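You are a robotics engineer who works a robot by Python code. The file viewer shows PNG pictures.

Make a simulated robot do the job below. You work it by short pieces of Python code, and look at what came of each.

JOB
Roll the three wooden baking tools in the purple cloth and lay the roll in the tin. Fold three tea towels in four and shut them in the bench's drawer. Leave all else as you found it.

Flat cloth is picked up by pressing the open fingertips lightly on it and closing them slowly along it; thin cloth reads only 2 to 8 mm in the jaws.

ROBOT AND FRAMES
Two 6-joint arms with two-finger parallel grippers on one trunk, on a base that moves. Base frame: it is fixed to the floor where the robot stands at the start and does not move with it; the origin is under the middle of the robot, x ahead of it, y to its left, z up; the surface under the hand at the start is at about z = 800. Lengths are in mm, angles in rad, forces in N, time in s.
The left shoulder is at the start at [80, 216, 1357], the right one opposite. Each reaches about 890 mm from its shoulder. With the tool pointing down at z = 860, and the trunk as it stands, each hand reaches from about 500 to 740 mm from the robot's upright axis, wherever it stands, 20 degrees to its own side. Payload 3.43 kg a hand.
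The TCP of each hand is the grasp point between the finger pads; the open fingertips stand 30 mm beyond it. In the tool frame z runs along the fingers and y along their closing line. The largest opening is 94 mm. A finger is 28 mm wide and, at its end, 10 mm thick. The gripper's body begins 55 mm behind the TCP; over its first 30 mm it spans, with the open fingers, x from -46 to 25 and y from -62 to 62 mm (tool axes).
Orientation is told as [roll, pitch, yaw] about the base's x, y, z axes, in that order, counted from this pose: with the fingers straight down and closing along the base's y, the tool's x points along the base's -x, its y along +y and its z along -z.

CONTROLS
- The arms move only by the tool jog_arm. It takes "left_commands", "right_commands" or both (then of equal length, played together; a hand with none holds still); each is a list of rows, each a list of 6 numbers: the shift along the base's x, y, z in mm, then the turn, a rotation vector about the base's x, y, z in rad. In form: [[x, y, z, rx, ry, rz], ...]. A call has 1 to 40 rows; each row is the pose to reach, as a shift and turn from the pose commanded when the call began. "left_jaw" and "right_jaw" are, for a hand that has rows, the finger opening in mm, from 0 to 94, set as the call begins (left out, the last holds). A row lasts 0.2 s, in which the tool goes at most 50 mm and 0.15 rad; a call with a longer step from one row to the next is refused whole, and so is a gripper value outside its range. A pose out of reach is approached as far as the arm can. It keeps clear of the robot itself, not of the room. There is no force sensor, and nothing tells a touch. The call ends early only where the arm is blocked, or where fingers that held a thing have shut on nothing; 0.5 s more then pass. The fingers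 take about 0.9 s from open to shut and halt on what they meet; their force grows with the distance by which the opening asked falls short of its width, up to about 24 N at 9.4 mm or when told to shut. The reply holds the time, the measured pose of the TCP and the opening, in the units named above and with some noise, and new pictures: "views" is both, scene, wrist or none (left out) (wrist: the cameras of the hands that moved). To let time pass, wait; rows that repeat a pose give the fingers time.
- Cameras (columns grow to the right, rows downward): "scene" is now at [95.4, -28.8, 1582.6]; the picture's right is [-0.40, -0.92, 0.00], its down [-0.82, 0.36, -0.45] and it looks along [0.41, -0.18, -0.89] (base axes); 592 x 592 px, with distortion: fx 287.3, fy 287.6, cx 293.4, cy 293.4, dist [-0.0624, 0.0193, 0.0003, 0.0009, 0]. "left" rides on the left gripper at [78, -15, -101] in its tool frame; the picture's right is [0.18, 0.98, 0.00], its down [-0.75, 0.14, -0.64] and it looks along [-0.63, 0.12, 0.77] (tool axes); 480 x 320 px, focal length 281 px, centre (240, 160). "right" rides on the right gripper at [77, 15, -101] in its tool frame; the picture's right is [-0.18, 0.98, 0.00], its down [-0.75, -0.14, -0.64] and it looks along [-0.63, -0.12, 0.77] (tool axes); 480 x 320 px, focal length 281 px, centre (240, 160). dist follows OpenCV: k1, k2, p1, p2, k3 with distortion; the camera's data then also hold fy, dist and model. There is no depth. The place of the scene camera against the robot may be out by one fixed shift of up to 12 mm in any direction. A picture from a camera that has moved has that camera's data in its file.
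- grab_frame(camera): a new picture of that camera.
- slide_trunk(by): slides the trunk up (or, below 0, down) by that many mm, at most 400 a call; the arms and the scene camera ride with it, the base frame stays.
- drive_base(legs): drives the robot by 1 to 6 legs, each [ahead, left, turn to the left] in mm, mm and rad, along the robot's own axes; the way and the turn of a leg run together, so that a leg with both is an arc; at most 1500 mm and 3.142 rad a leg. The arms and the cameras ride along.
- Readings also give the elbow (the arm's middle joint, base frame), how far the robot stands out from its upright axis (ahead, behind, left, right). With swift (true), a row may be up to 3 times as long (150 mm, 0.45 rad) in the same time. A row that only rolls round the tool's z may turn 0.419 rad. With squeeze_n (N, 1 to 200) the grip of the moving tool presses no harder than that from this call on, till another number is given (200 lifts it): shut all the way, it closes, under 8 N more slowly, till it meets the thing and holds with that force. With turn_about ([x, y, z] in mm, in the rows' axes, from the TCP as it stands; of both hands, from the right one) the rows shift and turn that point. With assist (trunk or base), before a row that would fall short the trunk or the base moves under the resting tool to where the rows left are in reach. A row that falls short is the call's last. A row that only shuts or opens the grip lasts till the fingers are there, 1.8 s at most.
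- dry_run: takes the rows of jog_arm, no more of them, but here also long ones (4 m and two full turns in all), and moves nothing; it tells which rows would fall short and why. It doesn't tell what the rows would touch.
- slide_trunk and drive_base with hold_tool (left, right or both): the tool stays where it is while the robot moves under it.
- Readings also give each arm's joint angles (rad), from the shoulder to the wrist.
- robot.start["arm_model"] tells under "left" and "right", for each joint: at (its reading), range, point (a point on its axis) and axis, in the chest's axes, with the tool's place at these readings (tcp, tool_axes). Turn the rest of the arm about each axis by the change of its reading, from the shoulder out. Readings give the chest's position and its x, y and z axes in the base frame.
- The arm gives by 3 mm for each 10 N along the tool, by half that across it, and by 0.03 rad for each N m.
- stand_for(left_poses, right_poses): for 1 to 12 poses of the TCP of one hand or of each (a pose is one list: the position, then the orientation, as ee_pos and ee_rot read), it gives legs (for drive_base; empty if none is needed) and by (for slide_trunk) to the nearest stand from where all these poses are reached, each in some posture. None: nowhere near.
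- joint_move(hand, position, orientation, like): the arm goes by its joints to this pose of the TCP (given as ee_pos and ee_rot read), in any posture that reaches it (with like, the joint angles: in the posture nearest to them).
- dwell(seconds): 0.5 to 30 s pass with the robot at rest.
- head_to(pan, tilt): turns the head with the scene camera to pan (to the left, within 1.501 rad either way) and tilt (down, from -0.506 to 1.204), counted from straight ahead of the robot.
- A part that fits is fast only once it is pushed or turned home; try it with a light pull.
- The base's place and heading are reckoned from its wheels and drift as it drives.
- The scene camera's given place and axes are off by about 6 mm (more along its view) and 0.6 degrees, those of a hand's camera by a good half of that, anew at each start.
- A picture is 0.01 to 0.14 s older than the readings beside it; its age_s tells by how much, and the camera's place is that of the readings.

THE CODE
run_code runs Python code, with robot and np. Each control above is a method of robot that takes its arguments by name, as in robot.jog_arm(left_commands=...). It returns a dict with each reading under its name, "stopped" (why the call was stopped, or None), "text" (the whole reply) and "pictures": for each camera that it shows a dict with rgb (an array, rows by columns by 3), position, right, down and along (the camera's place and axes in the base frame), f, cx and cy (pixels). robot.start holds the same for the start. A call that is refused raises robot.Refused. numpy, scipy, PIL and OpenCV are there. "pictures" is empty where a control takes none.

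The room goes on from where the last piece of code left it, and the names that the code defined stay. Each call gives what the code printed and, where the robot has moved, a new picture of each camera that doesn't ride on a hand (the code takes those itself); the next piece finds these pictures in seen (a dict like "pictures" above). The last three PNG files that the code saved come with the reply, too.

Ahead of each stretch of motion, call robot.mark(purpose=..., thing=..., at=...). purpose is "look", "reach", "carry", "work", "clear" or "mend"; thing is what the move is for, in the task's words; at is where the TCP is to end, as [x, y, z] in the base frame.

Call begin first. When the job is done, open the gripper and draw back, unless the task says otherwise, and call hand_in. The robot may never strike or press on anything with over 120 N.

Request:
begin()

```text
The code runs in /workdir/runs/start0.
clock: 0.0
left_ee_pos: [458.3, -41.2, 917.3]
left_ee_rot: [0.0, -0.002, 0.002]
left_opening: 94.1
left_joint angles: [-0.597, 0.33, 0.0, 1.667, -0.002, -1.995, 0.599]
left_elbow: [206.0, 130.0, 1026.0]
right_ee_pos: [415.4, -391.2, 882.9]
right_ee_rot: [0.002, 0.0, 0.002]
right_opening: 94.1
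right_joint angles: [0.483, 0.096, 0.0, 1.873, 0.0, -1.969, -0.483]
right_elbow: [143.0, -249.0, 999.0]
trunk travel left (down, up): [-688.0, 152.0]
robot x, y, heading: [2.7, 2.4, -0.0]
stands out: [510.0, 330.0, 310.0, 450.0]
chest position: [0.3, -0.1, 1356.4]
chest axes: [[1.0, 0.0, -0.0002], [0.0, 1.0, 0.0001], [0.0002, -0.0001, 1.0]]
head pan, tilt: [-0.415, 1.101]
at 0 s; pictures: scene
```

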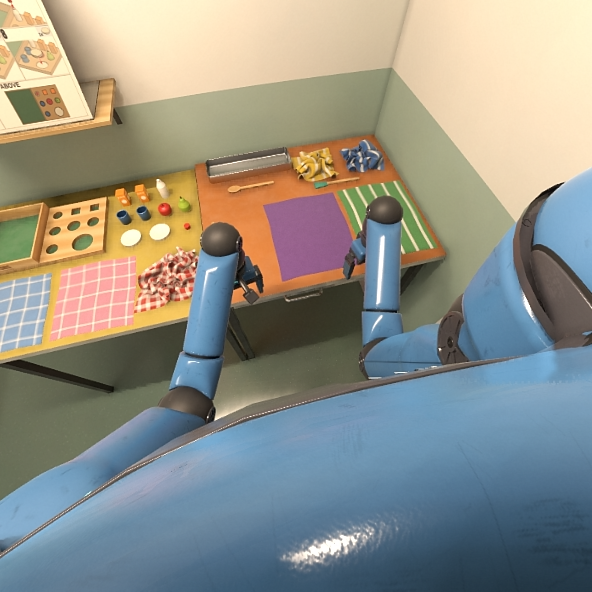

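```python
from PIL import Image
import cv2, json
print(robot.start.keys())
print(robot.start['text'])
print(robot.start['arm_model'])
p=robot.start['pictures']['scene']
print({k:v for k,v in p.items() if k!='rgb'})
def save(rgb,name,box=None,s=1):
    im=Image.fromarray(np.asarray(rgb).astype(np.uint8))
    if box: im=im.crop(box)
    if s!=1: im=im.resize((int(im.width*s),int(im.height*s)),Image.BICUBIC)
    im.save(name)
save(p['rgb'],'a.png',(180,120,460,320),4)
l=robot.grab_frame(camera='left'); r=robot.grab_frame(camera='right')
print(l.keys())
save(l['pictures']['left']['rgb'],'l.png',s=2);save(r['pictures']['right']['rgb'],'r.png',s=2)
```

```text
dict_keys(['stopped', 'text', 'clock', 'left_ee_pos', 'left_ee_rot', 'left_opening', 'left_joint angles', 'left_elbow', 'right_ee_pos', 'right_ee_rot', 'right_opening', 'right_joint angles', 'right_elbow', 'trunk travel left (down, up)', 'robot x, y, heading', 'stands out', 'chest position', 'chest axes', 'head pan, tilt', 'pictures', 'arm_model'])
clock: 0.0
left_ee_pos: [458.3, -41.2, 917.3]
left_ee_rot: [0.0, -0.002, 0.002]
left_opening: 94.1
left_joint angles: [-0.597, 0.33, 0.0, 1.667, -0.002, -1.995, 0.599]
left_elbow: [206.0, 130.0, 1026.0]
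right_ee_pos: [415.4, -391.2, 882.9]
right_ee_rot: [0.002, 0.0, 0.002]
right_opening: 94.1
right_joint angles: [0.483, 0.096, 0.0, 1.873, 0.0, -1.969, -0.483]
right_elbow: [143.0, -249.0, 999.0]
trunk travel left (down, up): [-688.0, 152.0]
robot x, y, heading: [2.7, 2.4, -0.0]
stands out: [510.0, 330.0, 310.0, 450.0]
chest position: [0.3, -0.1, 1356.4]
chest axes: [[1.0, 0.0, -0.0002], [0.0, 1.0, 0.0001], [0.0002, -0.0001, 1.0]]
head pan, tilt: [-0.415, 1.101]
{'left': {'at': [-0.59708, 0.32934, 0.0, 1.66592, -0.00122, -1.99421, 0.59778], 'range': [[-1.8675, 1.8675], [-1.15192, 2.16421], [0.0, 0.0], [0.03491, 2.56563], [-2.86234, 2.86234], [-2.00713, 2.00713], [-3.00197, 3.00197]], 'point': [[79.7, 215.8, 102.1], [79.7, 215.7, 0.2], [108.8, 196.0, -102.7], [205.7, 130.1, -330.8], [294.9, 69.5, -322.6], [457.6, -41.1, -233.6], [457.7, -41.1, -303.6]], 'axis': [[-0.0002, 0.0001, 1.0], [-0.5622, -0.827, 0.0], [0.0, 0.0, 0.0], [-0.5622, -0.827, 0.0], [-0.7535, 0.5123, -0.412], [-0.5618, -0.8273, -0.0012], [-0.0018, -0.0002, 1.0]], 'slides': [False, False, False, False, False, False, False], 'tcp': [458.0, -41.1, -438.6], 'tool_axes': [[-1.0, -0.0013, -0.0018], [-0.0013, 1.0, 0.0002], [0.0018, 0.0002, -1.0]]}, 'right': {'at': [0.48258, 0.09564, 0.0, 1.87274, 0.00087, -1.96943, -0.48381], 'range': [[-1.8675, 1.8675], [-1.15192, 2.16421], [0.0, 0.0], [0.03491, 2.56563], [-2.86234, 2.86234], [-2.00713, 2.00713], [-3.00197, 3.00197]], 'point': [[79.7, -215.5, 102.1], [79.7, -215.5, 0.2], [89.0, -220.3, -108.0], [143.1, -248.7, -357.0], [238.8, -298.9, -351.7], [415.1, -391.3, -268.1], [415.1, -391.2, -338.1]], 'axis': [[0.0002, -0.0001, -1.0], [-0.4641, -0.8858, 0.0], [0.0, 0.0, 0.0], [-0.4641, -0.8858, 0.0], [0.8166, -0.4279, 0.3875], [-0.4638, -0.8859, -0.0008], [-0.0002, 0.001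, -1.0]], 'slides': [False, False, False, False, False, False, False], 'tcp': [415.1, -391.0, -473.1], 'tool_axes': [[-1.0, -0.0016, 0.0002], [-0.0016, 1.0, 0.001], [-0.0002, 0.001, -1.0]]}}
{'position': array([  95.4,  -28.8, 1582.6]), 'right': array([-0.4034, -0.915 ,  0.    ]), 'down': array([-0.816 ,  0.3597, -0.4525]), 'along': array([ 0.4141, -0.1825, -0.8917]), 'f': 287.3, 'cx': 293.4, 'cy': 293.4, 'fy': 287.6, 'dist': array([-0.0624,  0.0193,  0.0003,  0.0009,  0.    ]), 'model': 'radial', 'age_s': 0.037}
dict_keys(['stopped', 'text', 'taken', 'pictures'])
at 0 s; pictures: a.png, l.png, r.png
```

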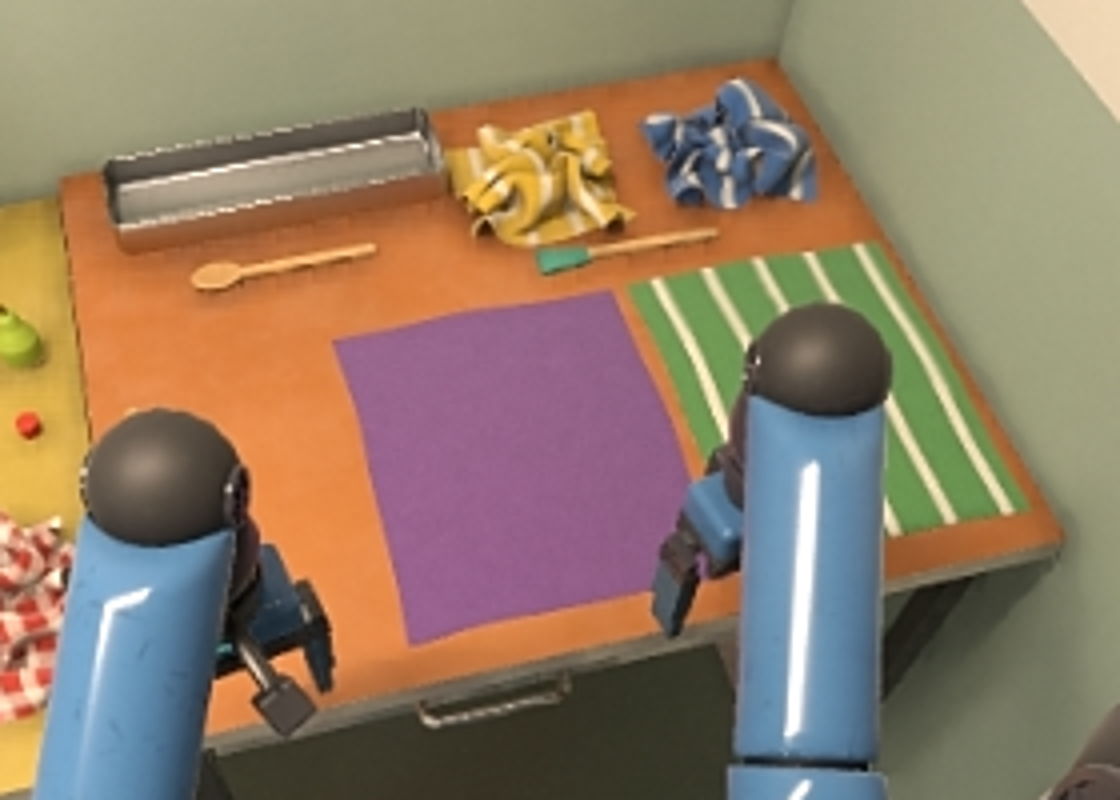

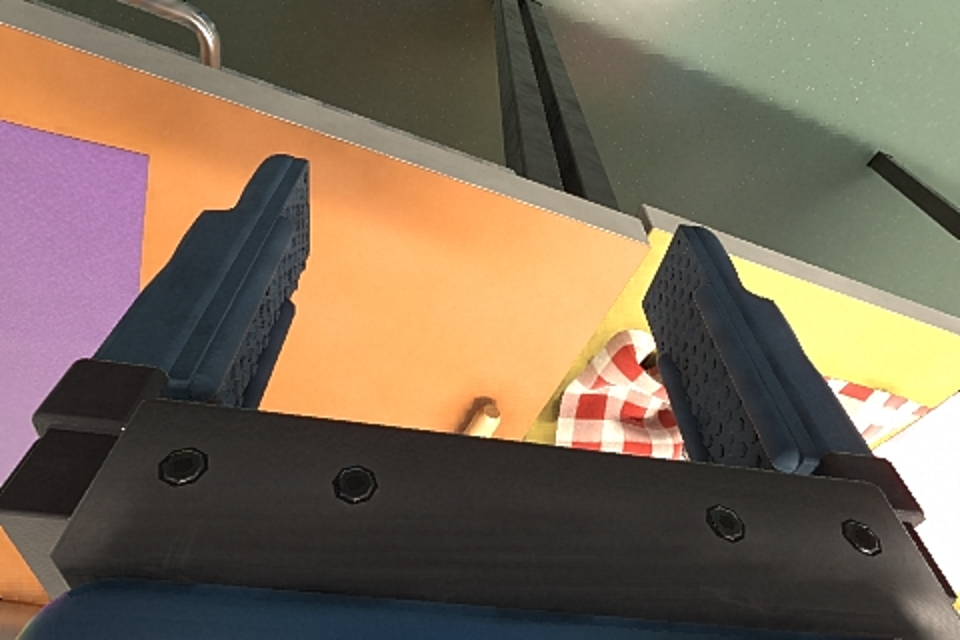

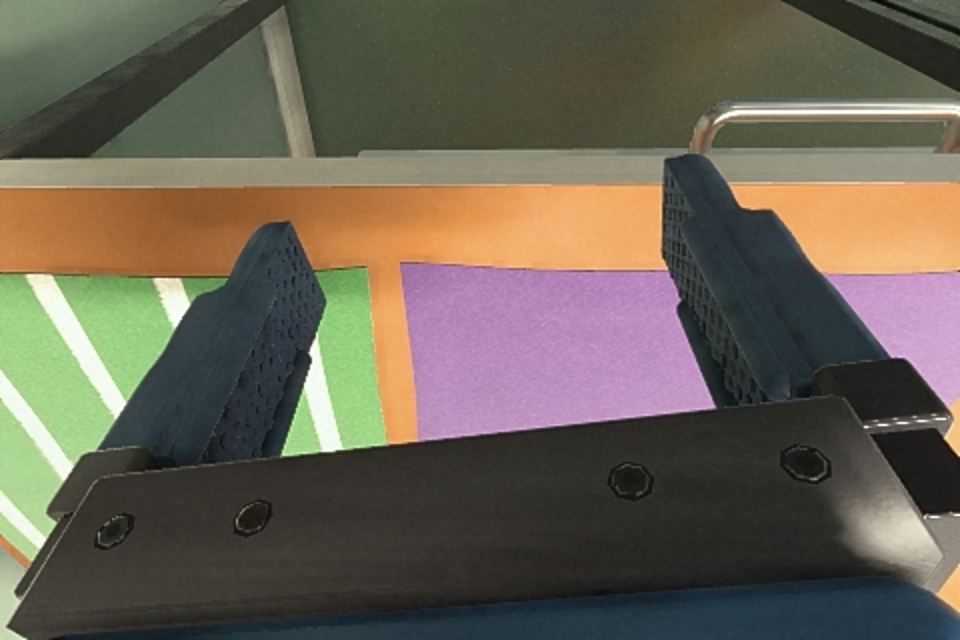

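```python
from scipy.spatial.transform import Rotation as Rot
def cam(p):
    R=np.array([p['right'],p['down'],p['along']],float)
    K=np.array([[p['f'],0,p['cx']],[0,p.get('fy',p['f']),p['cy']],[0,0,1.]])
    d=np.array(p.get('dist',[0,0,0,0,0]),float)
    return np.array(p['position'],float),R,K,d
def proj(p,P):
    C,R,K,d=cam(p)
    P=np.atleast_2d(np.array(P,float)); X=(P-C)@R.T
    x=X[:,0]/X[:,2];y=X[:,1]/X[:,2];r2=x*x+y*y
    k1,k2,p1,p2,k3=d
    f=1+k1*r2+k2*r2**2+k3*r2**3
    xd=x*f+2*p1*x*y+p2*(r2+2*x*x); yd=y*f+p1*(r2+2*y*y)+2*p2*x*y
    uv=np.stack([K[0,0]*xd+K[0,2],K[1,1]*yd+K[1,2]],1)
    uv[X[:,2]<=0]=-1e4
    return uv
def ray(p,uv):
    C,R,K,d=cam(p)
    n=cv2.undistortPoints(np.array(uv,float).reshape(-1,1,2),K,d).reshape(-1,2)
    v=np.c_[n,np.ones(len(n))]@R
    return C,v/np.linalg.norm(v,axis=1)[:,None]
def bp(p,uv,z=800):
    C,v=ray(p,uv)
    return C+v*((z-C[2])/v[:,2])[:,None]
def tri(obs):
    A=np.zeros((3,3));b=np.zeros(3)
    L=[]
    for p,uv in obs:
        C,v=ray(p,uv);v=v[0];M=np.eye(3)-np.outer(v,v);A+=M;b+=M@C;L.append((C,M))
    X=np.linalg.solve(A,b)
    return X,[round(float(np.linalg.norm(M@(X-C))),1) for C,M in L]
def ortho(p,name,xr=(250,1050),yr=(-900,300),z=800,s=1.0,grid=100,pts=None):
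    W=int((yr[1]-yr[0])*s);H=int((xr[1]-xr[0])*s)
    ys=yr[1]-np.arange(W)/s; xs=xr[1]-np.arange(H)/s
    Y,X=np.meshgrid(ys,xs)
    uv=proj(p,np.c_[X.ravel(),Y.ravel(),np.full(X.size,z)]).astype(np.float32)
    im=cv2.remap(np.ascontiguousarray(p['rgb']).astype(np.uint8),uv[:,0].reshape(H,W),uv[:,1].reshape(H,W),cv2.INTER_CUBIC)
    raw=im.copy()
    if grid:
        ov=im.copy()
        for x in range(int(np.ceil(xr[0]/grid))*grid,int(xr[1])+1,grid):
            r=int((xr[1]-x)*s);cv2.line(ov,(0,r),(W,r),(255,255,255),1)
        for y in range(int(np.ceil(yr[0]/grid))*grid,int(yr[1])+1,grid):
            c=int((yr[1]-y)*s);cv2.line(ov,(c,0),(c,H),(255,255,255),1)
        im=cv2.addWeighted(ov,0.3,im,0.7,0)
        for x in range(int(np.ceil(xr[0]/grid))*grid,int(xr[1])+1,grid):
            r=int((xr[1]-x)*s);cv2.putText(im,str(x),(2,r-2),0,0.45,(0,255,255),1)
        for y in range(int(np.ceil(yr[0]/grid))*grid,int(yr[1])+1,grid):
            c=int((yr[1]-y)*s);cv2.putText(im,str(y),(c+2,12),0,0.45,(0,255,255),1)
    if pts is not None:
        for q in pts: cv2.circle(im,(int((yr[1]-q[1])*s),int((xr[1]-q[0])*s)),3,(255,0,0),-1)
    if name: Image.fromarray(im).save(name)
    return raw
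p0=robot.start['pictures']['scene']
ortho(p0,'o.png',xr=(250,1050),yr=(-900,300),s=1.1)
save(p0['rgb'],'a.png',(0,0,260,380),3)
pl=l['pictures']['left'];pr=r['pictures']['right']
ortho(pr,'o2.png',xr=(250,600),yr=(-700,-100),s=1.5,grid=50)
```

```text
at 0 s; pictures: o.png, a.png, o2.png
```

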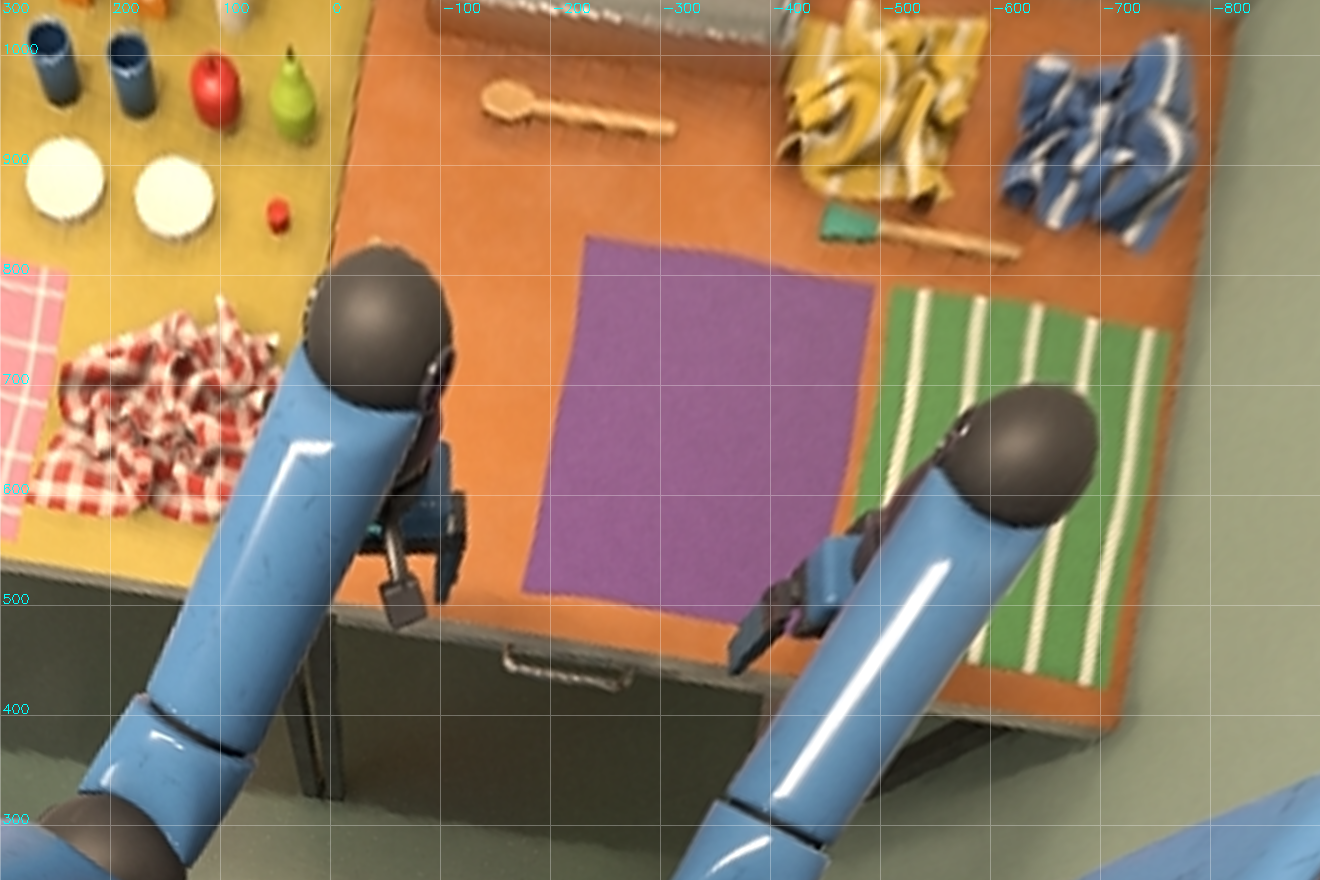

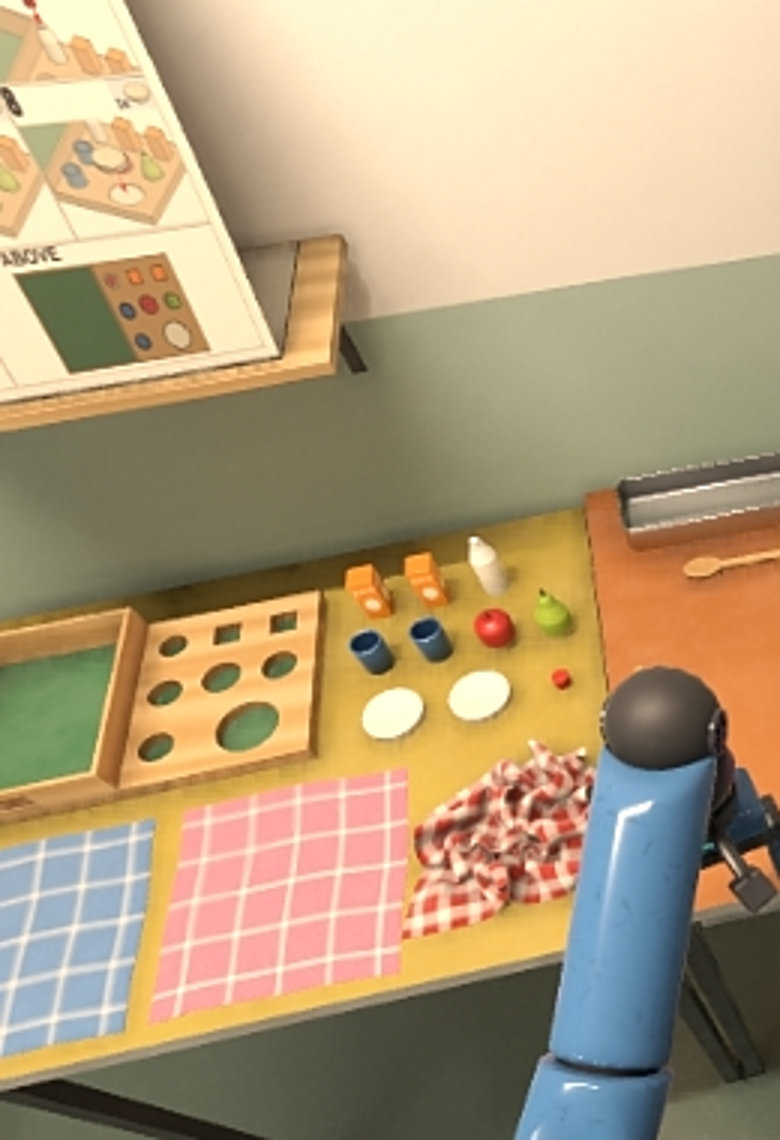

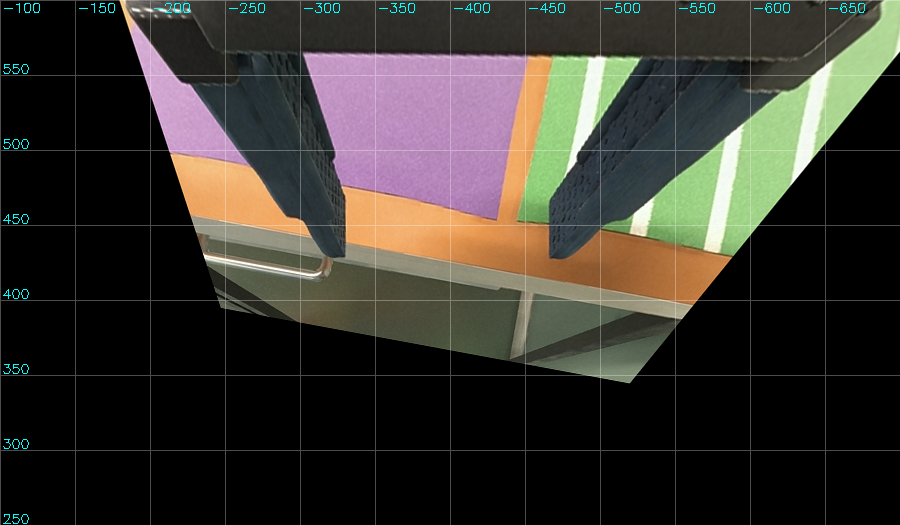

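```python
import time
def avg(camera,n=4):
    ps=[robot.grab_frame(camera=camera)['pictures'][camera] for i in range(n)]
    p=dict(ps[-1]); p['rgb']=np.mean([q['rgb'].astype(float) for q in ps],0).round().astype(np.uint8)
    return p
p0=avg('scene',6)
def zoom(p,name,box,s=4,gamma=1.0,step=10):
    a=np.asarray(p['rgb']).astype(float)/255
    a=(a**gamma*255).astype(np.uint8)
    x0,y0,x1,y1=box
    M=np.array([[s,0,-x0*s],[0,s,-y0*s]],float)
    im=cv2.warpAffine(a,M,(int((x1-x0)*s),int((y1-y0)*s)),flags=cv2.INTER_CUBIC)
    for x in range(int(np.ceil(x0/step))*step,x1,step):
        c=int((x-x0)*s);cv2.line(im,(c,0),(c,6),(0,255,255),1)
        if x%(2*step)==0: cv2.putText(im,str(x),(c-12,20),0,0.45,(0,255,255),1)
    for y in range(int(np.ceil(y0/step))*step,y1,step):
        c=int((y-y0)*s);cv2.line(im,(0,c),(6,c),(0,255,255),1)
        if y%(2*step)==0: cv2.putText(im,str(y),(8,c+4),0,0.45,(0,255,255),1)
    Image.fromarray(im).save(name)
zoom(p0,'a.png',(190,230,470,430),4.5,0.6)
zoom(p0,'b.png',(190,125,400,210),6.5,0.9)
print(bp(p0,[(243,360),(255,357),(113,390)],0))
```

```text
[[564.1605194   70.7033078    0.        ]
 [553.29965964   3.4936396    0.        ]
 [688.85027733 777.47693049   0.        ]]
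at 0 s; pictures: a.png, b.png
```

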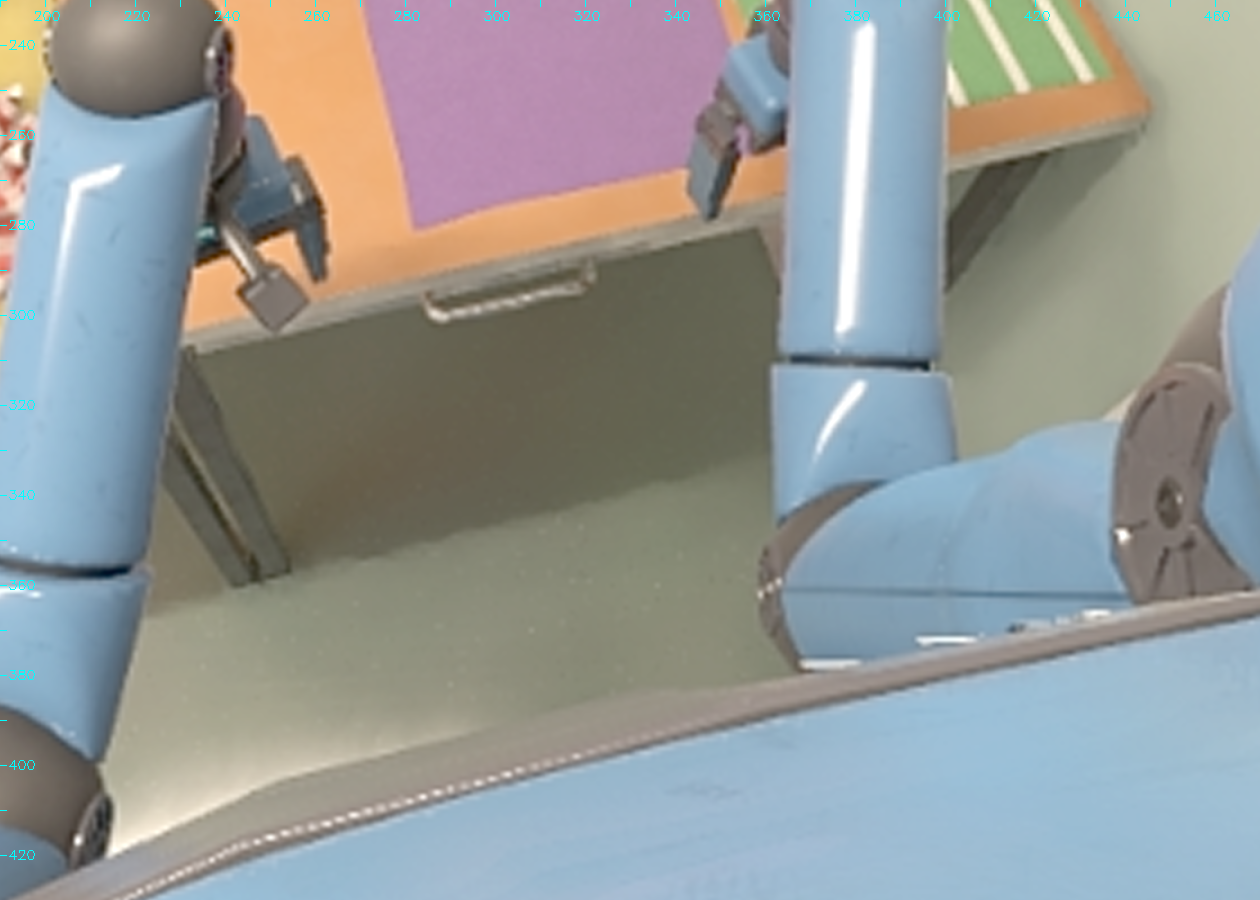

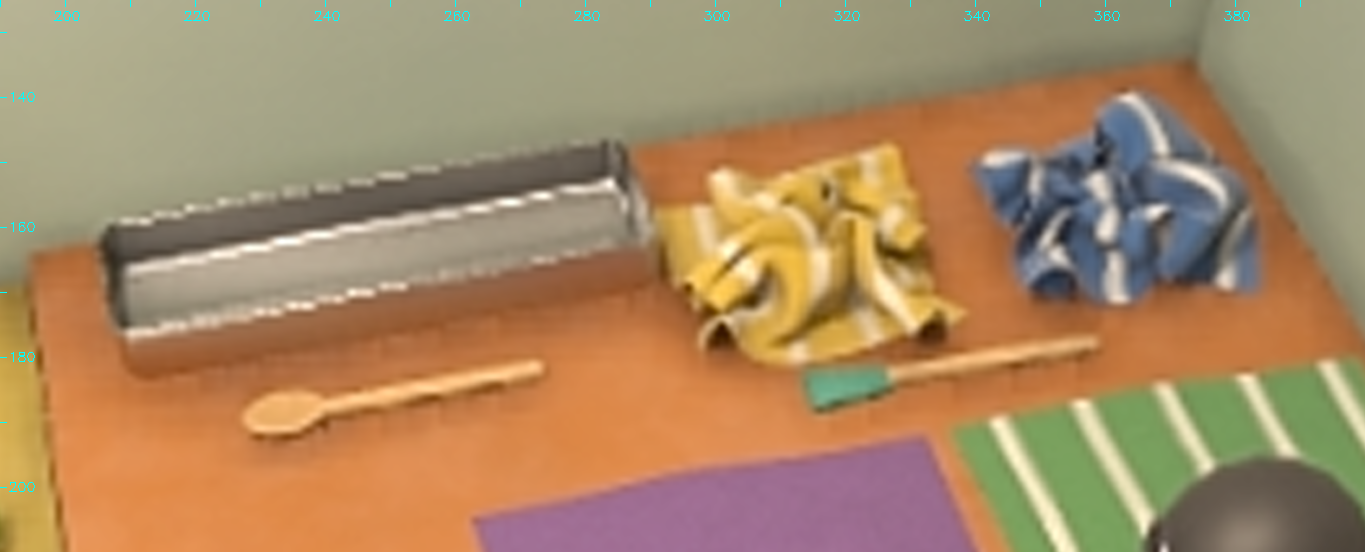

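```python
pl=avg('left');pr=avg('right')
print(tri([(p0,(281.8,281)),(pl,(74,77.5))]))
print(bp(p0,[(281.8,281)]),bp(pl,[(74,77.5)]))
print('front edge L',bp(pl,[(0,12),(160,66),(324,122)]))
print('front edge R',bp(pr,[(0,94),(240,93),(479,91.5)]))
print('front edge S',bp(p0,[(232,303.5),(300,287),(360,273),(445,253.5)]))
print('back',bp(p0,[(194.3,164.5),(373.5,134.3)]))
print('tin bottom front',bp(p0,[(211,183.5),(291,168.5)]))
for z in (840,850,860,870):
    print(z,bp(p0,[(208.5,176.8),(290,162.3),(205,160.3),(285.5,146.5)],z).round().tolist())
print('spoon',bp(p0,[(227.5,189.5),(239.5,187.8),(273.5,181.5)],808))
print('spat',bp(p0,[(314,185),(326.5,183),(359,177.5)],808))
print('third',bp(pl,[(246,205),(238,217)],808))
print('handle',tri([(pl,(100,10)),(pr,(479,55))]))
zoom(pl,'l.png',(0,0,480,320),2.6,step=20);zoom(pr,'r.png',(0,0,480,320),2.6,step=20)
```

```text
(array([ 509.78224607, -174.05999833,  794.14069848]), [5.7, 5.7])
[[ 513.166802   -173.31308104  800.        ]] [[ 500.05064216 -169.7448488   800.        ]]
front edge L [[ 458.81719137 -211.9132224   800.        ]
 [ 477.30604771 -100.91175716  800.        ]
 [ 502.52804643   46.81809035  800.        ]]
front edge R [[ 397.13436154 -561.800697    800.        ]
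 [ 427.54554266 -393.80036248  800.        ]
 [ 457.40574167 -226.65981274  800.        ]]
front edge S [[ 502.26769029   -6.03951885  800.        ]
 [ 470.87934708 -216.5648878   800.        ]
 [ 439.9360548  -412.00493484  800.        ]
 [ 391.26588207 -713.17372962  800.        ]]
back [[1157.35048687  -57.11519332  800.        ]
 [1031.95232658 -824.48695441  800.        ]]
tin bottom front [[1021.96342299  -89.47517683  800.        ]
 [ 972.10926666 -404.56732044  800.        ]]
840 [[1013.0, -88.0, 840.0], [961.0, -396.0, 840.0], [1109.0, -100.0, 840.0], [1055.0, -417.0, 840.0]]
850 [[1001.0, -87.0, 850.0], [949.0, -391.0, 850.0], [1095.0, -99.0, 850.0], [1042.0, -412.0, 850.0]]
860 [[988.0, -86.0, 860.0], [938.0, -386.0, 860.0], [1082.0, -98.0, 860.0], [1029.0, -407.0, 860.0]]
870 [[976.0, -85.0, 870.0], [926.0, -381.0, 870.0], [1068.0, -97.0, 870.0], [1017.0, -401.0, 870.0]]
spoon [[ 955.15025607 -137.0414042   808.        ]
 [ 944.81910325 -181.16222929  808.        ]
 [ 923.36512478 -310.61209024  808.        ]]
spat [[ 843.93792036 -443.67729125  808.        ]
 [ 834.64583948 -491.94293161  808.        ]
 [ 811.93946239 -621.26099536  808.        ]]
third [[618.92636753  -2.41447643 808.        ]
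 [641.64800069  -7.43113808 808.        ]]
handle (array([ 468.3273566 , -174.59434265,  720.52875021]), [0.8, 0.8])
at 0 s; pictures: l.png, r.png
```

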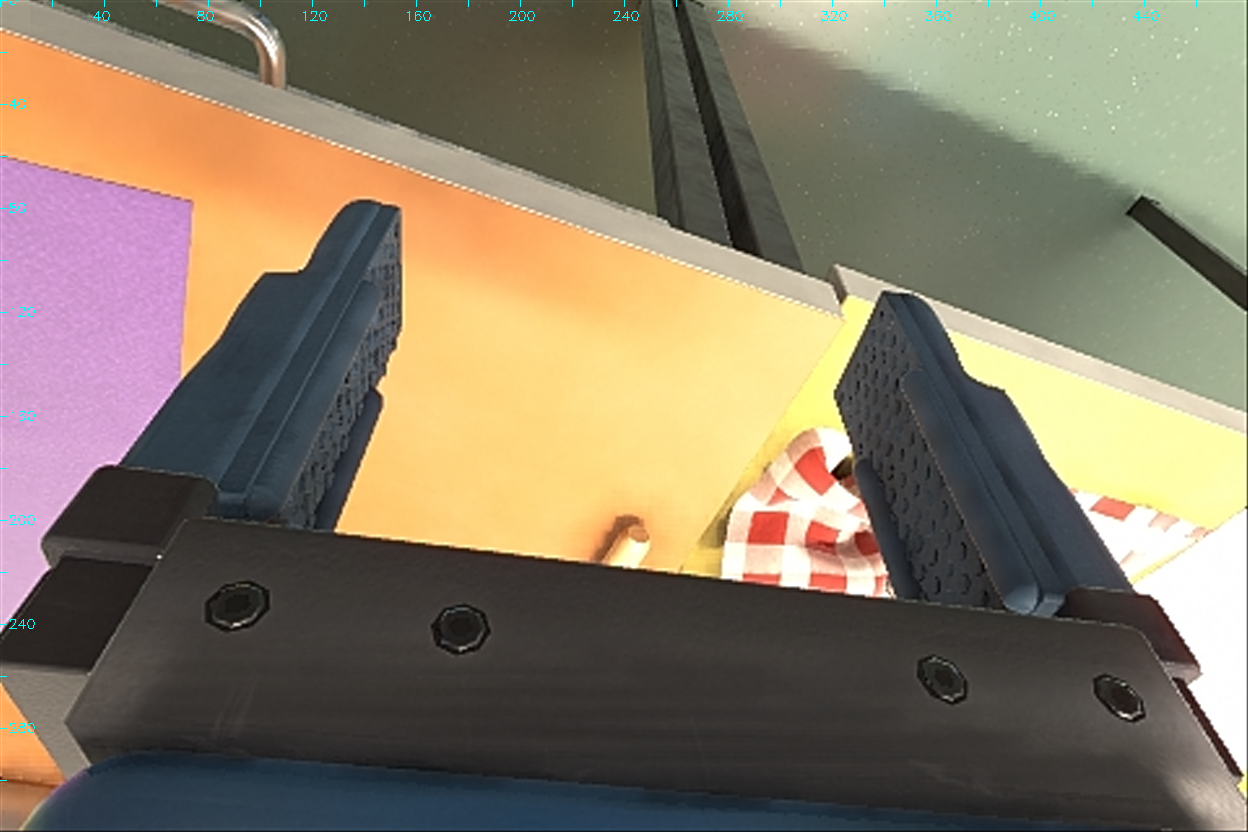

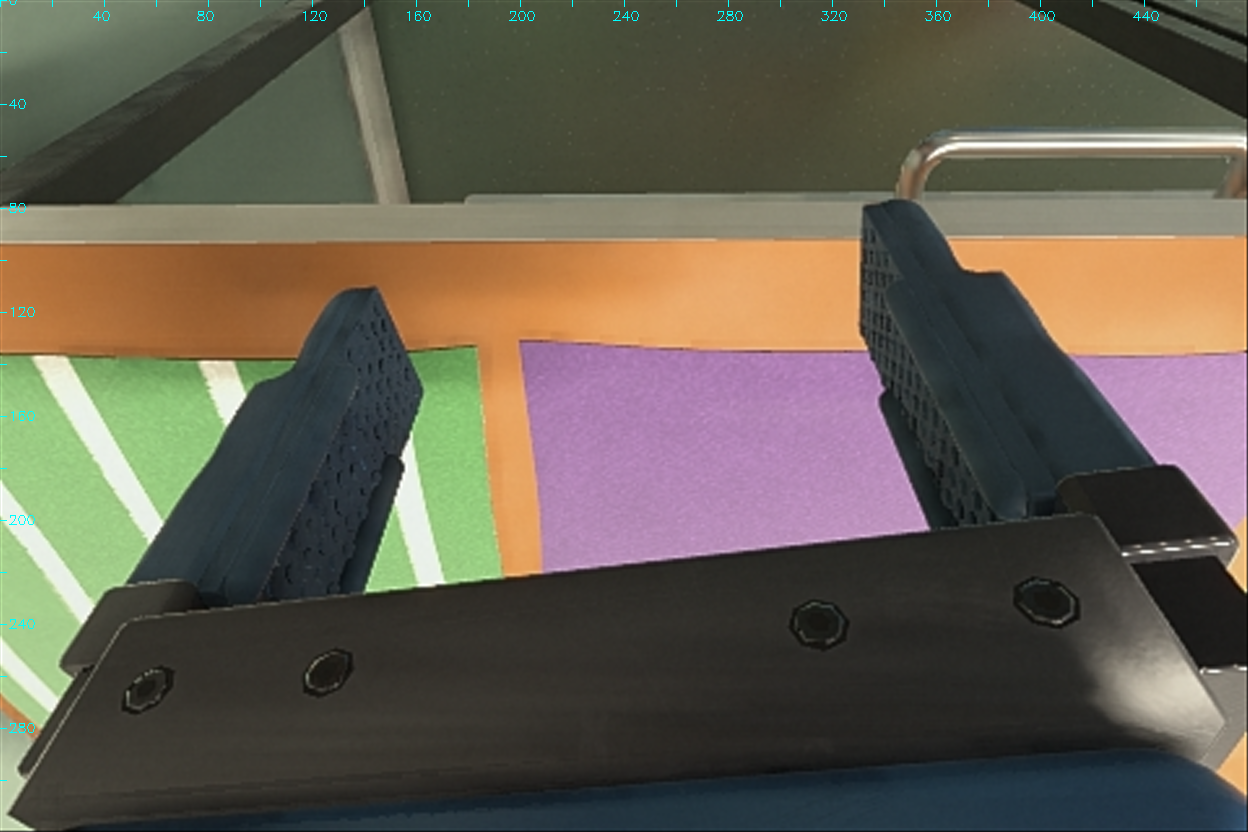

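```python
AM=robot.start['arm_model']
R0=np.diag([-1.,1,-1])
def rot_from_rpy(r): return Rot.from_euler('xyz',r).as_matrix()@R0
def rpy_from_rot(R): return Rot.from_matrix(R@R0.T).as_euler('xyz')
def fk(h,q):
    m=AM[h];R=np.eye(3);t=np.zeros(3);pts=[]
    for i in range(7):
        a=np.array(m['axis'][i]);pt=np.array(m['point'][i])
        pts.append(R@pt+t)
        if np.linalg.norm(a)<.5: continue
        Ri=Rot.from_rotvec(a/np.linalg.norm(a)*(q[i]-m['at'][i])).as_matrix()
        t=t+R@(pt-Ri@pt);R=R@Ri
    return R@np.array(m['tcp'])+t,R@np.array(m['tool_axes']).T,pts
RNG=np.array(AM['left']['range'])
def Rz(a): return Rot.from_rotvec([0,0,a]).as_matrix()
def Ry(a): return Rot.from_rotvec([0,a,0]).as_matrix()
def Rx(a): return Rot.from_rotvec([a,0,0]).as_matrix()
def ik(h,P,R,flip=False):
    # P,R in chest frame
    sg=1 if h=='left' else -1
    S=np.array([79.7,215.6*sg,0.2]);W=np.array(P)-205*R[:,2];d=W-S
    az=np.arctan2(d[1],d[0]);r=np.hypot(d[0],d[1]);D=np.hypot(r,d[2])
    a,b=364.4,319.7
    if D>a+b-0.5 or D<150: return None
    th=np.arctan2(r,-d[2]);al=np.arccos((a*a+D*D-b*b)/(2*a*D));be=np.arccos((b*b+D*D-a*a)/(2*b*D))
    q2=th-al-0.102;fa=th+be+0.115;q4=fa-q2
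    F=Rz(az)@Ry(-fa)   # frame: -z along the forearm
    M=F.T@R@R0.T
    # M = Rz(q5) Ry(-q6) Rz(q7)
    c=np.clip(M[2,2],-1,1);B=np.arccos(c)
    q5=np.arctan2(M[1,2],M[0,2]);q7=np.arctan2(M[2,1],-M[2,0]);q6=-B
    if flip:
        q5=(q5+2*np.pi)%(2*np.pi)-np.pi;q7=(q7+2*np.pi)%(2*np.pi)-np.pi;q6=B
    return np.array([az*sg,q2,0,q4,q5,q6,q7]),D
for h in('left','right'):
    m=AM[h];print(ik(h,m['tcp'],np.array(m['tool_axes']).T)[0].round(3),m['at'])
    q=np.array([0.3,0.5,0,1.2,0.7,-1.1,0.9]);P,R,_=fk(h,q);print(ik(h,P,R)[0].round(3))
def ok(h,P,R,zc,mg=0.03):
    s=ik(h,np.array(P)-[0,0,zc],R)
    if s is None: return False
    q,D=s
    return D<680 and all(RNG[i,0]+mg<=q[i]<=RNG[i,1]-mg for i in(0,1,3,4,5,6))
def tilt(phi,yaw=0): return Ry(-np.radians(phi))@Rz(np.radians(yaw))@R0
for zc in (1200,1280,1357,1430,1500):
    print('zc',zc)
    for phi in (-40,-30,-15,0,15,30,45,60,90):
        T=tilt(phi,90)
        xs=[x for x in range(150,1000,10) if ok('left',np.array([x,100,802])-30*T[:,2]+[0,0,max(0,phi-45)*1.5],T,zc)]
        print('  ',phi,(min(xs),max(xs)) if xs else None,end='')
    print()
```

```text
[-5.970e-01  3.290e-01  0.000e+00  1.666e+00 -1.000e-03 -1.993e+00
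  5.970e-01] [-0.59708, 0.32934, 0.0, 1.66592, -0.00122, -1.99421, 0.59778]
[ 0.3    0.5    0.     1.199  0.701 -1.099  0.899]
[ 4.820e-01  9.600e-02  0.000e+00  1.872e+00 -1.000e-03 -1.969e+00
  4.840e-01] [0.48258, 0.09564, 0.0, 1.87274, 0.00087, -1.96943, -0.48381]
[ 0.3    0.5    0.     1.2   -0.7   -1.099 -0.9  ]
zc 1200
   -40 None   -30 None   -15 (650, 660)   0 (640, 720)   15 (540, 780)   30 (360, 830)   45 (350, 870)   60 (270, 900)   90 (440, 890)
zc 1280
   -40 None   -30 (570, 570)   -15 (580, 640)   0 (150, 700)   15 (160, 760)   30 (210, 800)   45 (270, 830)   60 (320, 860)   90 (290, 840)
zc 1357
   -40 (480, 480)   -30 (500, 530)   -15 (150, 600)   0 (150, 660)   15 (160, 720)   30 (170, 760)   45 (220, 790)   60 (260, 800)   90 (290, 770)
zc 1430
   -40 (370, 420)   -30 (150, 480)   -15 (150, 550)   0 (150, 620)   15 (170, 670)   30 (170, 710)   45 (220, 730)   60 (260, 740)   90 (290, 680)
zc 1500
   -40 (150, 350)   -30 (150, 410)   -15 (150, 490)   0 (150, 560)   15 (180, 610)   30 (170, 640)   45 (220, 650)   60 (260, 650)   90 (290, 540)
at 0 s; pictures: none, as the robot has not moved
```

```python
from scipy.spatial.transform import Slerp
TH=np.radians(-9.7);B=Rz(TH)
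ST={'last':robot.start,'cmd':{}}
def tob(p):
    q=dict(p)
    for k in('position','right','down','along'): q[k]=B.T@np.array(p[k],float)
    return q
def pose(h):
    r=ST['last'];return B.T@np.array(r[h+'_ee_pos']),B.T@rot_from_rpy(r[h+'_ee_rot'])
def sync(hs=('left','right')):
    for h in hs: ST['cmd'][h]=pose(h)
sync()
def chest():
    r=ST['last'];return B.T@np.array(r['chest position']),B.T@np.array(r['chest axes']).T
def ang(R): return np.degrees(Rot.from_matrix(R@R0.T).as_rotvec()).round(1)
def status():
    r=ST['last']
    for h in('left','right'):
        P,R=pose(h);print(h,P.round(1),'tip',(P+30*R[:,2]).round(1),'err',(P-ST['cmd'][h][0]).round(1),'rv',ang(R),'open',r[h+'_opening'],'q',np.round(r[h+'_joint angles'],2).tolist())
    C,A=chest();print('t',r['clock'],'chest',C.round(1),'hd',round(np.degrees(np.arctan2(A[1,0],A[0,0])),2),'stopped',r['stopped'],'out',r['stands out'])
def check(h,P,R,C=None,A=None):
    if C is None: C,A=chest()
    if A is None: A=np.eye(3)
    s=ik(h,A.T@(P-C),A.T@R)
    if s is None: return 'far',None
    q,D=s
    for i in(0,1,3,4,5,6):
        if not RNG[i,0]+.01<=q[i]<=RNG[i,1]-.01: return 'j%d=%.2f'%(i+1,q[i]),q
    qq=q.copy()
    if h=='right': qq[4]*=-1;qq[6]*=-1
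    e=A@fk(h,qq)[2][3]+C
    if e[0]>487-75 and e[2]<800+85: return 'elbow low %s'%e.round(),q
    if e[1]<-650+80: return 'elbow wall %s'%e.round(),q
    return None,q
def path(wps,v=200,w=0.65,smooth=0,ease=True):
    # wps: {hand:[(P,R),...]}; returns rows of absolute poses
    hs=list(wps);n=len(wps[hs[0]])
    W={h:[ST['cmd'][h]]+[(np.array(p,float),R) for p,R in wps[h]] for h in hs}
    vs=np.broadcast_to(v,n).astype(float)
    T=[0]
    for i in range(n):
        d=1e-3
        for h in hs:
            d=max(d,np.linalg.norm(W[h][i+1][0]-W[h][i][0])/vs[i],Rot.from_matrix(W[h][i+1][1]@W[h][i][1].T).magnitude()/w)
        T.append(T[-1]+d)
    T=np.array(T);tt=T[-1]
    ta=min(0.3,tt) if ease else 0
    N=max(1,int(np.ceil((tt+ta)/0.2)));t=np.arange(1,N+1)/N*(tt+ta)
    if ease: s=np.where(t<ta,t*t/(2*ta),np.where(t>tt,tt-(tt+ta-t)**2/(2*ta),t-ta/2))
    else: s=t
    s=np.clip(s,0,tt);out={}
    for h in hs:
        Ps=np.array([x[0] for x in W[h]]);sl=Slerp(T,Rot.from_matrix([x[1] for x in W[h]]))
        f=lambda u:np.stack([np.interp(u,T,Ps[:,k]) for k in range(3)],-1)
        if smooth:
            hw=np.minimum(smooth,np.minimum(s,tt-s))
            P=np.mean([f(s+hw*k) for k in np.linspace(-1,1,9)],0)
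        else: P=f(s)
        out[h]=list(zip(P,sl(s).as_matrix()))
    return out
def play(rows,jaw={},dry=False,force=False,**kw):
    bad=[(h,i,m) for h in rows for i,(P,R) in enumerate(rows[h]) for m in [check(h,P,R)[0]] if m]
    if bad:
        print('CHECK',bad[:3],bad[-1],len(bad))
        if not force and not dry: raise Exception('check failed')
    if dry: return not bad
    N=len(next(iter(rows.values())))
    for a in range(0,N,40):
        args=dict(kw)
        for h in rows:
            P0,Rr=ST['cmd'][h]
            args[h+'_commands']=[np.r_[B@(P-P0),B@Rot.from_matrix(R@Rr.T).as_rotvec()].round(5).tolist() for P,R in rows[h][a:a+40]]
            if h in jaw and a==0: args[h+'_jaw']=float(jaw[h])
        r=robot.jog_arm(**args);ST['last']=r
        for h in rows: ST['cmd'][h]=rows[h][a:a+40][-1]
        if r['stopped']:
            print('STOPPED',r['stopped'],r['text']);sync(list(rows));raise Exception('stopped')
    return r
def mv(L=None,R=None,lj=None,rj=None,v=200,w=0.65,smooth=0.25,ease=True,**kw):
    wps={};jaw={}
    if L is not None: wps['left']=L
    if R is not None: wps['right']=R
    if lj is not None: jaw['left']=lj
    if rj is not None: jaw['right']=rj
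    return play(path(wps,v,w,smooth,ease),jaw,**kw)
def grip(lj=None,rj=None,n=1,**kw):
    jaw={h:j for h,j in(('left',lj),('right',rj)) if j is not None}
    return play({h:[ST['cmd'][h]]*n for h in jaw},jaw,force=True,**kw)
def tip(p,R): return (np.array(p,float)-30*R[:,2],R)
def mark(purpose,thing,at): robot.mark(purpose=purpose,thing=thing,at=(B@np.array(at,float)).round().tolist())
def snap(c='scene',n=3): return tob(avg(c,n))
def rel(p):
    C,A=chest();return A@np.array([p[0],p[1],0])+[C[0],C[1],p[2]]
C,A=chest()
L=[(rel([470,330,960]),A@tilt(10,0))];R=[(rel([450,-200,980]),A@tilt(10,90))]
mark('reach','baking tools',R[0][0])
mv(L,R,lj=50,rj=50)
status()
s1=snap();l1=snap('left');r1=snap('right')
zoom(l1,'l.png',(0,0,480,320),2.4,step=20);zoom(r1,'r.png',(0,0,480,320),2.4,0.7,step=20)
ortho(s1,'o.png',xr=(400,1200),yr=(-700,300),s=1.2)
```

```text
CHECK [('left', 0, 'j6=-2.00'), ('left', 1, 'j6=-2.02'), ('left', 2, 'j6=-2.03')] ('right', 13, 'j6=-2.12') 25
Traceback (most recent call last):
  File "code6", line 98, in <module>
    mv(L,R,lj=50,rj=50)
    ~~^^^^^^^^^^^^^^^^^
  File "code6", line 86, in mv
    return play(path(wps,v,w,smooth,ease),jaw,**kw)
  File "code6", line 66, in play
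    if not force and not dry: raise Exception('check failed')
                              ^^^^^^^^^^^^^^^^^^^^^^^^^^^^^^^
Exception: check failed
at 0 s; pictures: none, as the robot has not moved
```

```python
C,A=chest()
L=[(rel([470,330,940]),A@tilt(25,0))];R=[(rel([450,-200,950]),A@tilt(30,90))]
rows=path({'left':L,'right':R})
for h in rows: print([round(check(h,P,Rr)[1][5],2) for P,Rr in rows[h]])
if min(check(h,P,Rr)[1][5] for h in rows for P,Rr in rows[h])>-2.004:
    mark('reach','baking tools',R[0][0])
    mv(L,R,lj=50,rj=50,force=True)
    status()
    s1=snap();l1=snap('left');r1=snap('right')
    zoom(l1,'l.png',(0,0,480,320),2.4,step=20);zoom(r1,'r.png',(0,0,480,320),2.4,0.7,step=20)
    ortho(s1,'o.png',xr=(400,1200),yr=(-700,300),s=1.2)
```

```text
[np.float64(-1.99), np.float64(-1.99), np.float64(-1.99), np.float64(-1.97), np.float64(-1.96), np.float64(-1.94), np.float64(-1.91), np.float64(-1.88), np.float64(-1.85), np.float64(-1.82), np.float64(-1.79), np.float64(-1.76), np.float64(-1.73), np.float64(-1.71), np.float64(-1.7)]
[np.float64(-1.96), np.float64(-1.94), np.float64(-1.92), np.float64(-1.9), np.float64(-1.87), np.float64(-1.84), np.float64(-1.81), np.float64(-1.78), np.float64(-1.75), np.float64(-1.72), np.float64(-1.69), np.float64(-1.66), np.float64(-1.63), np.float64(-1.61), np.float64(-1.6)]
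left [407.9 404.8 939.9] tip [420.4 406.9 912.7] err [-0.1  0.4 -0. ] rv [  1.9 -24.9   9.5] open 50.4 q [0.36, -0.01, 0.0, 2.12, 0.16, -1.7, -0.31]
right [ 477.6 -121.7  950.2] tip [ 492.6 -119.2  924.3] err [ 0.1 -0.3  0.3] rv [-22.3 -26.2  97.2] open 50.7 q [-0.06, -0.16, 0.0, 2.28, -0.03, -1.59, -1.52]
t 3.5 chest [ 2.0000e-01 -1.0000e-01  1.3564e+03] hd 9.7 stopped None out [500.0, 330.0, 380.0, 300.0]
at 4 s; pictures: scene, l.png, r.png, o.png
```

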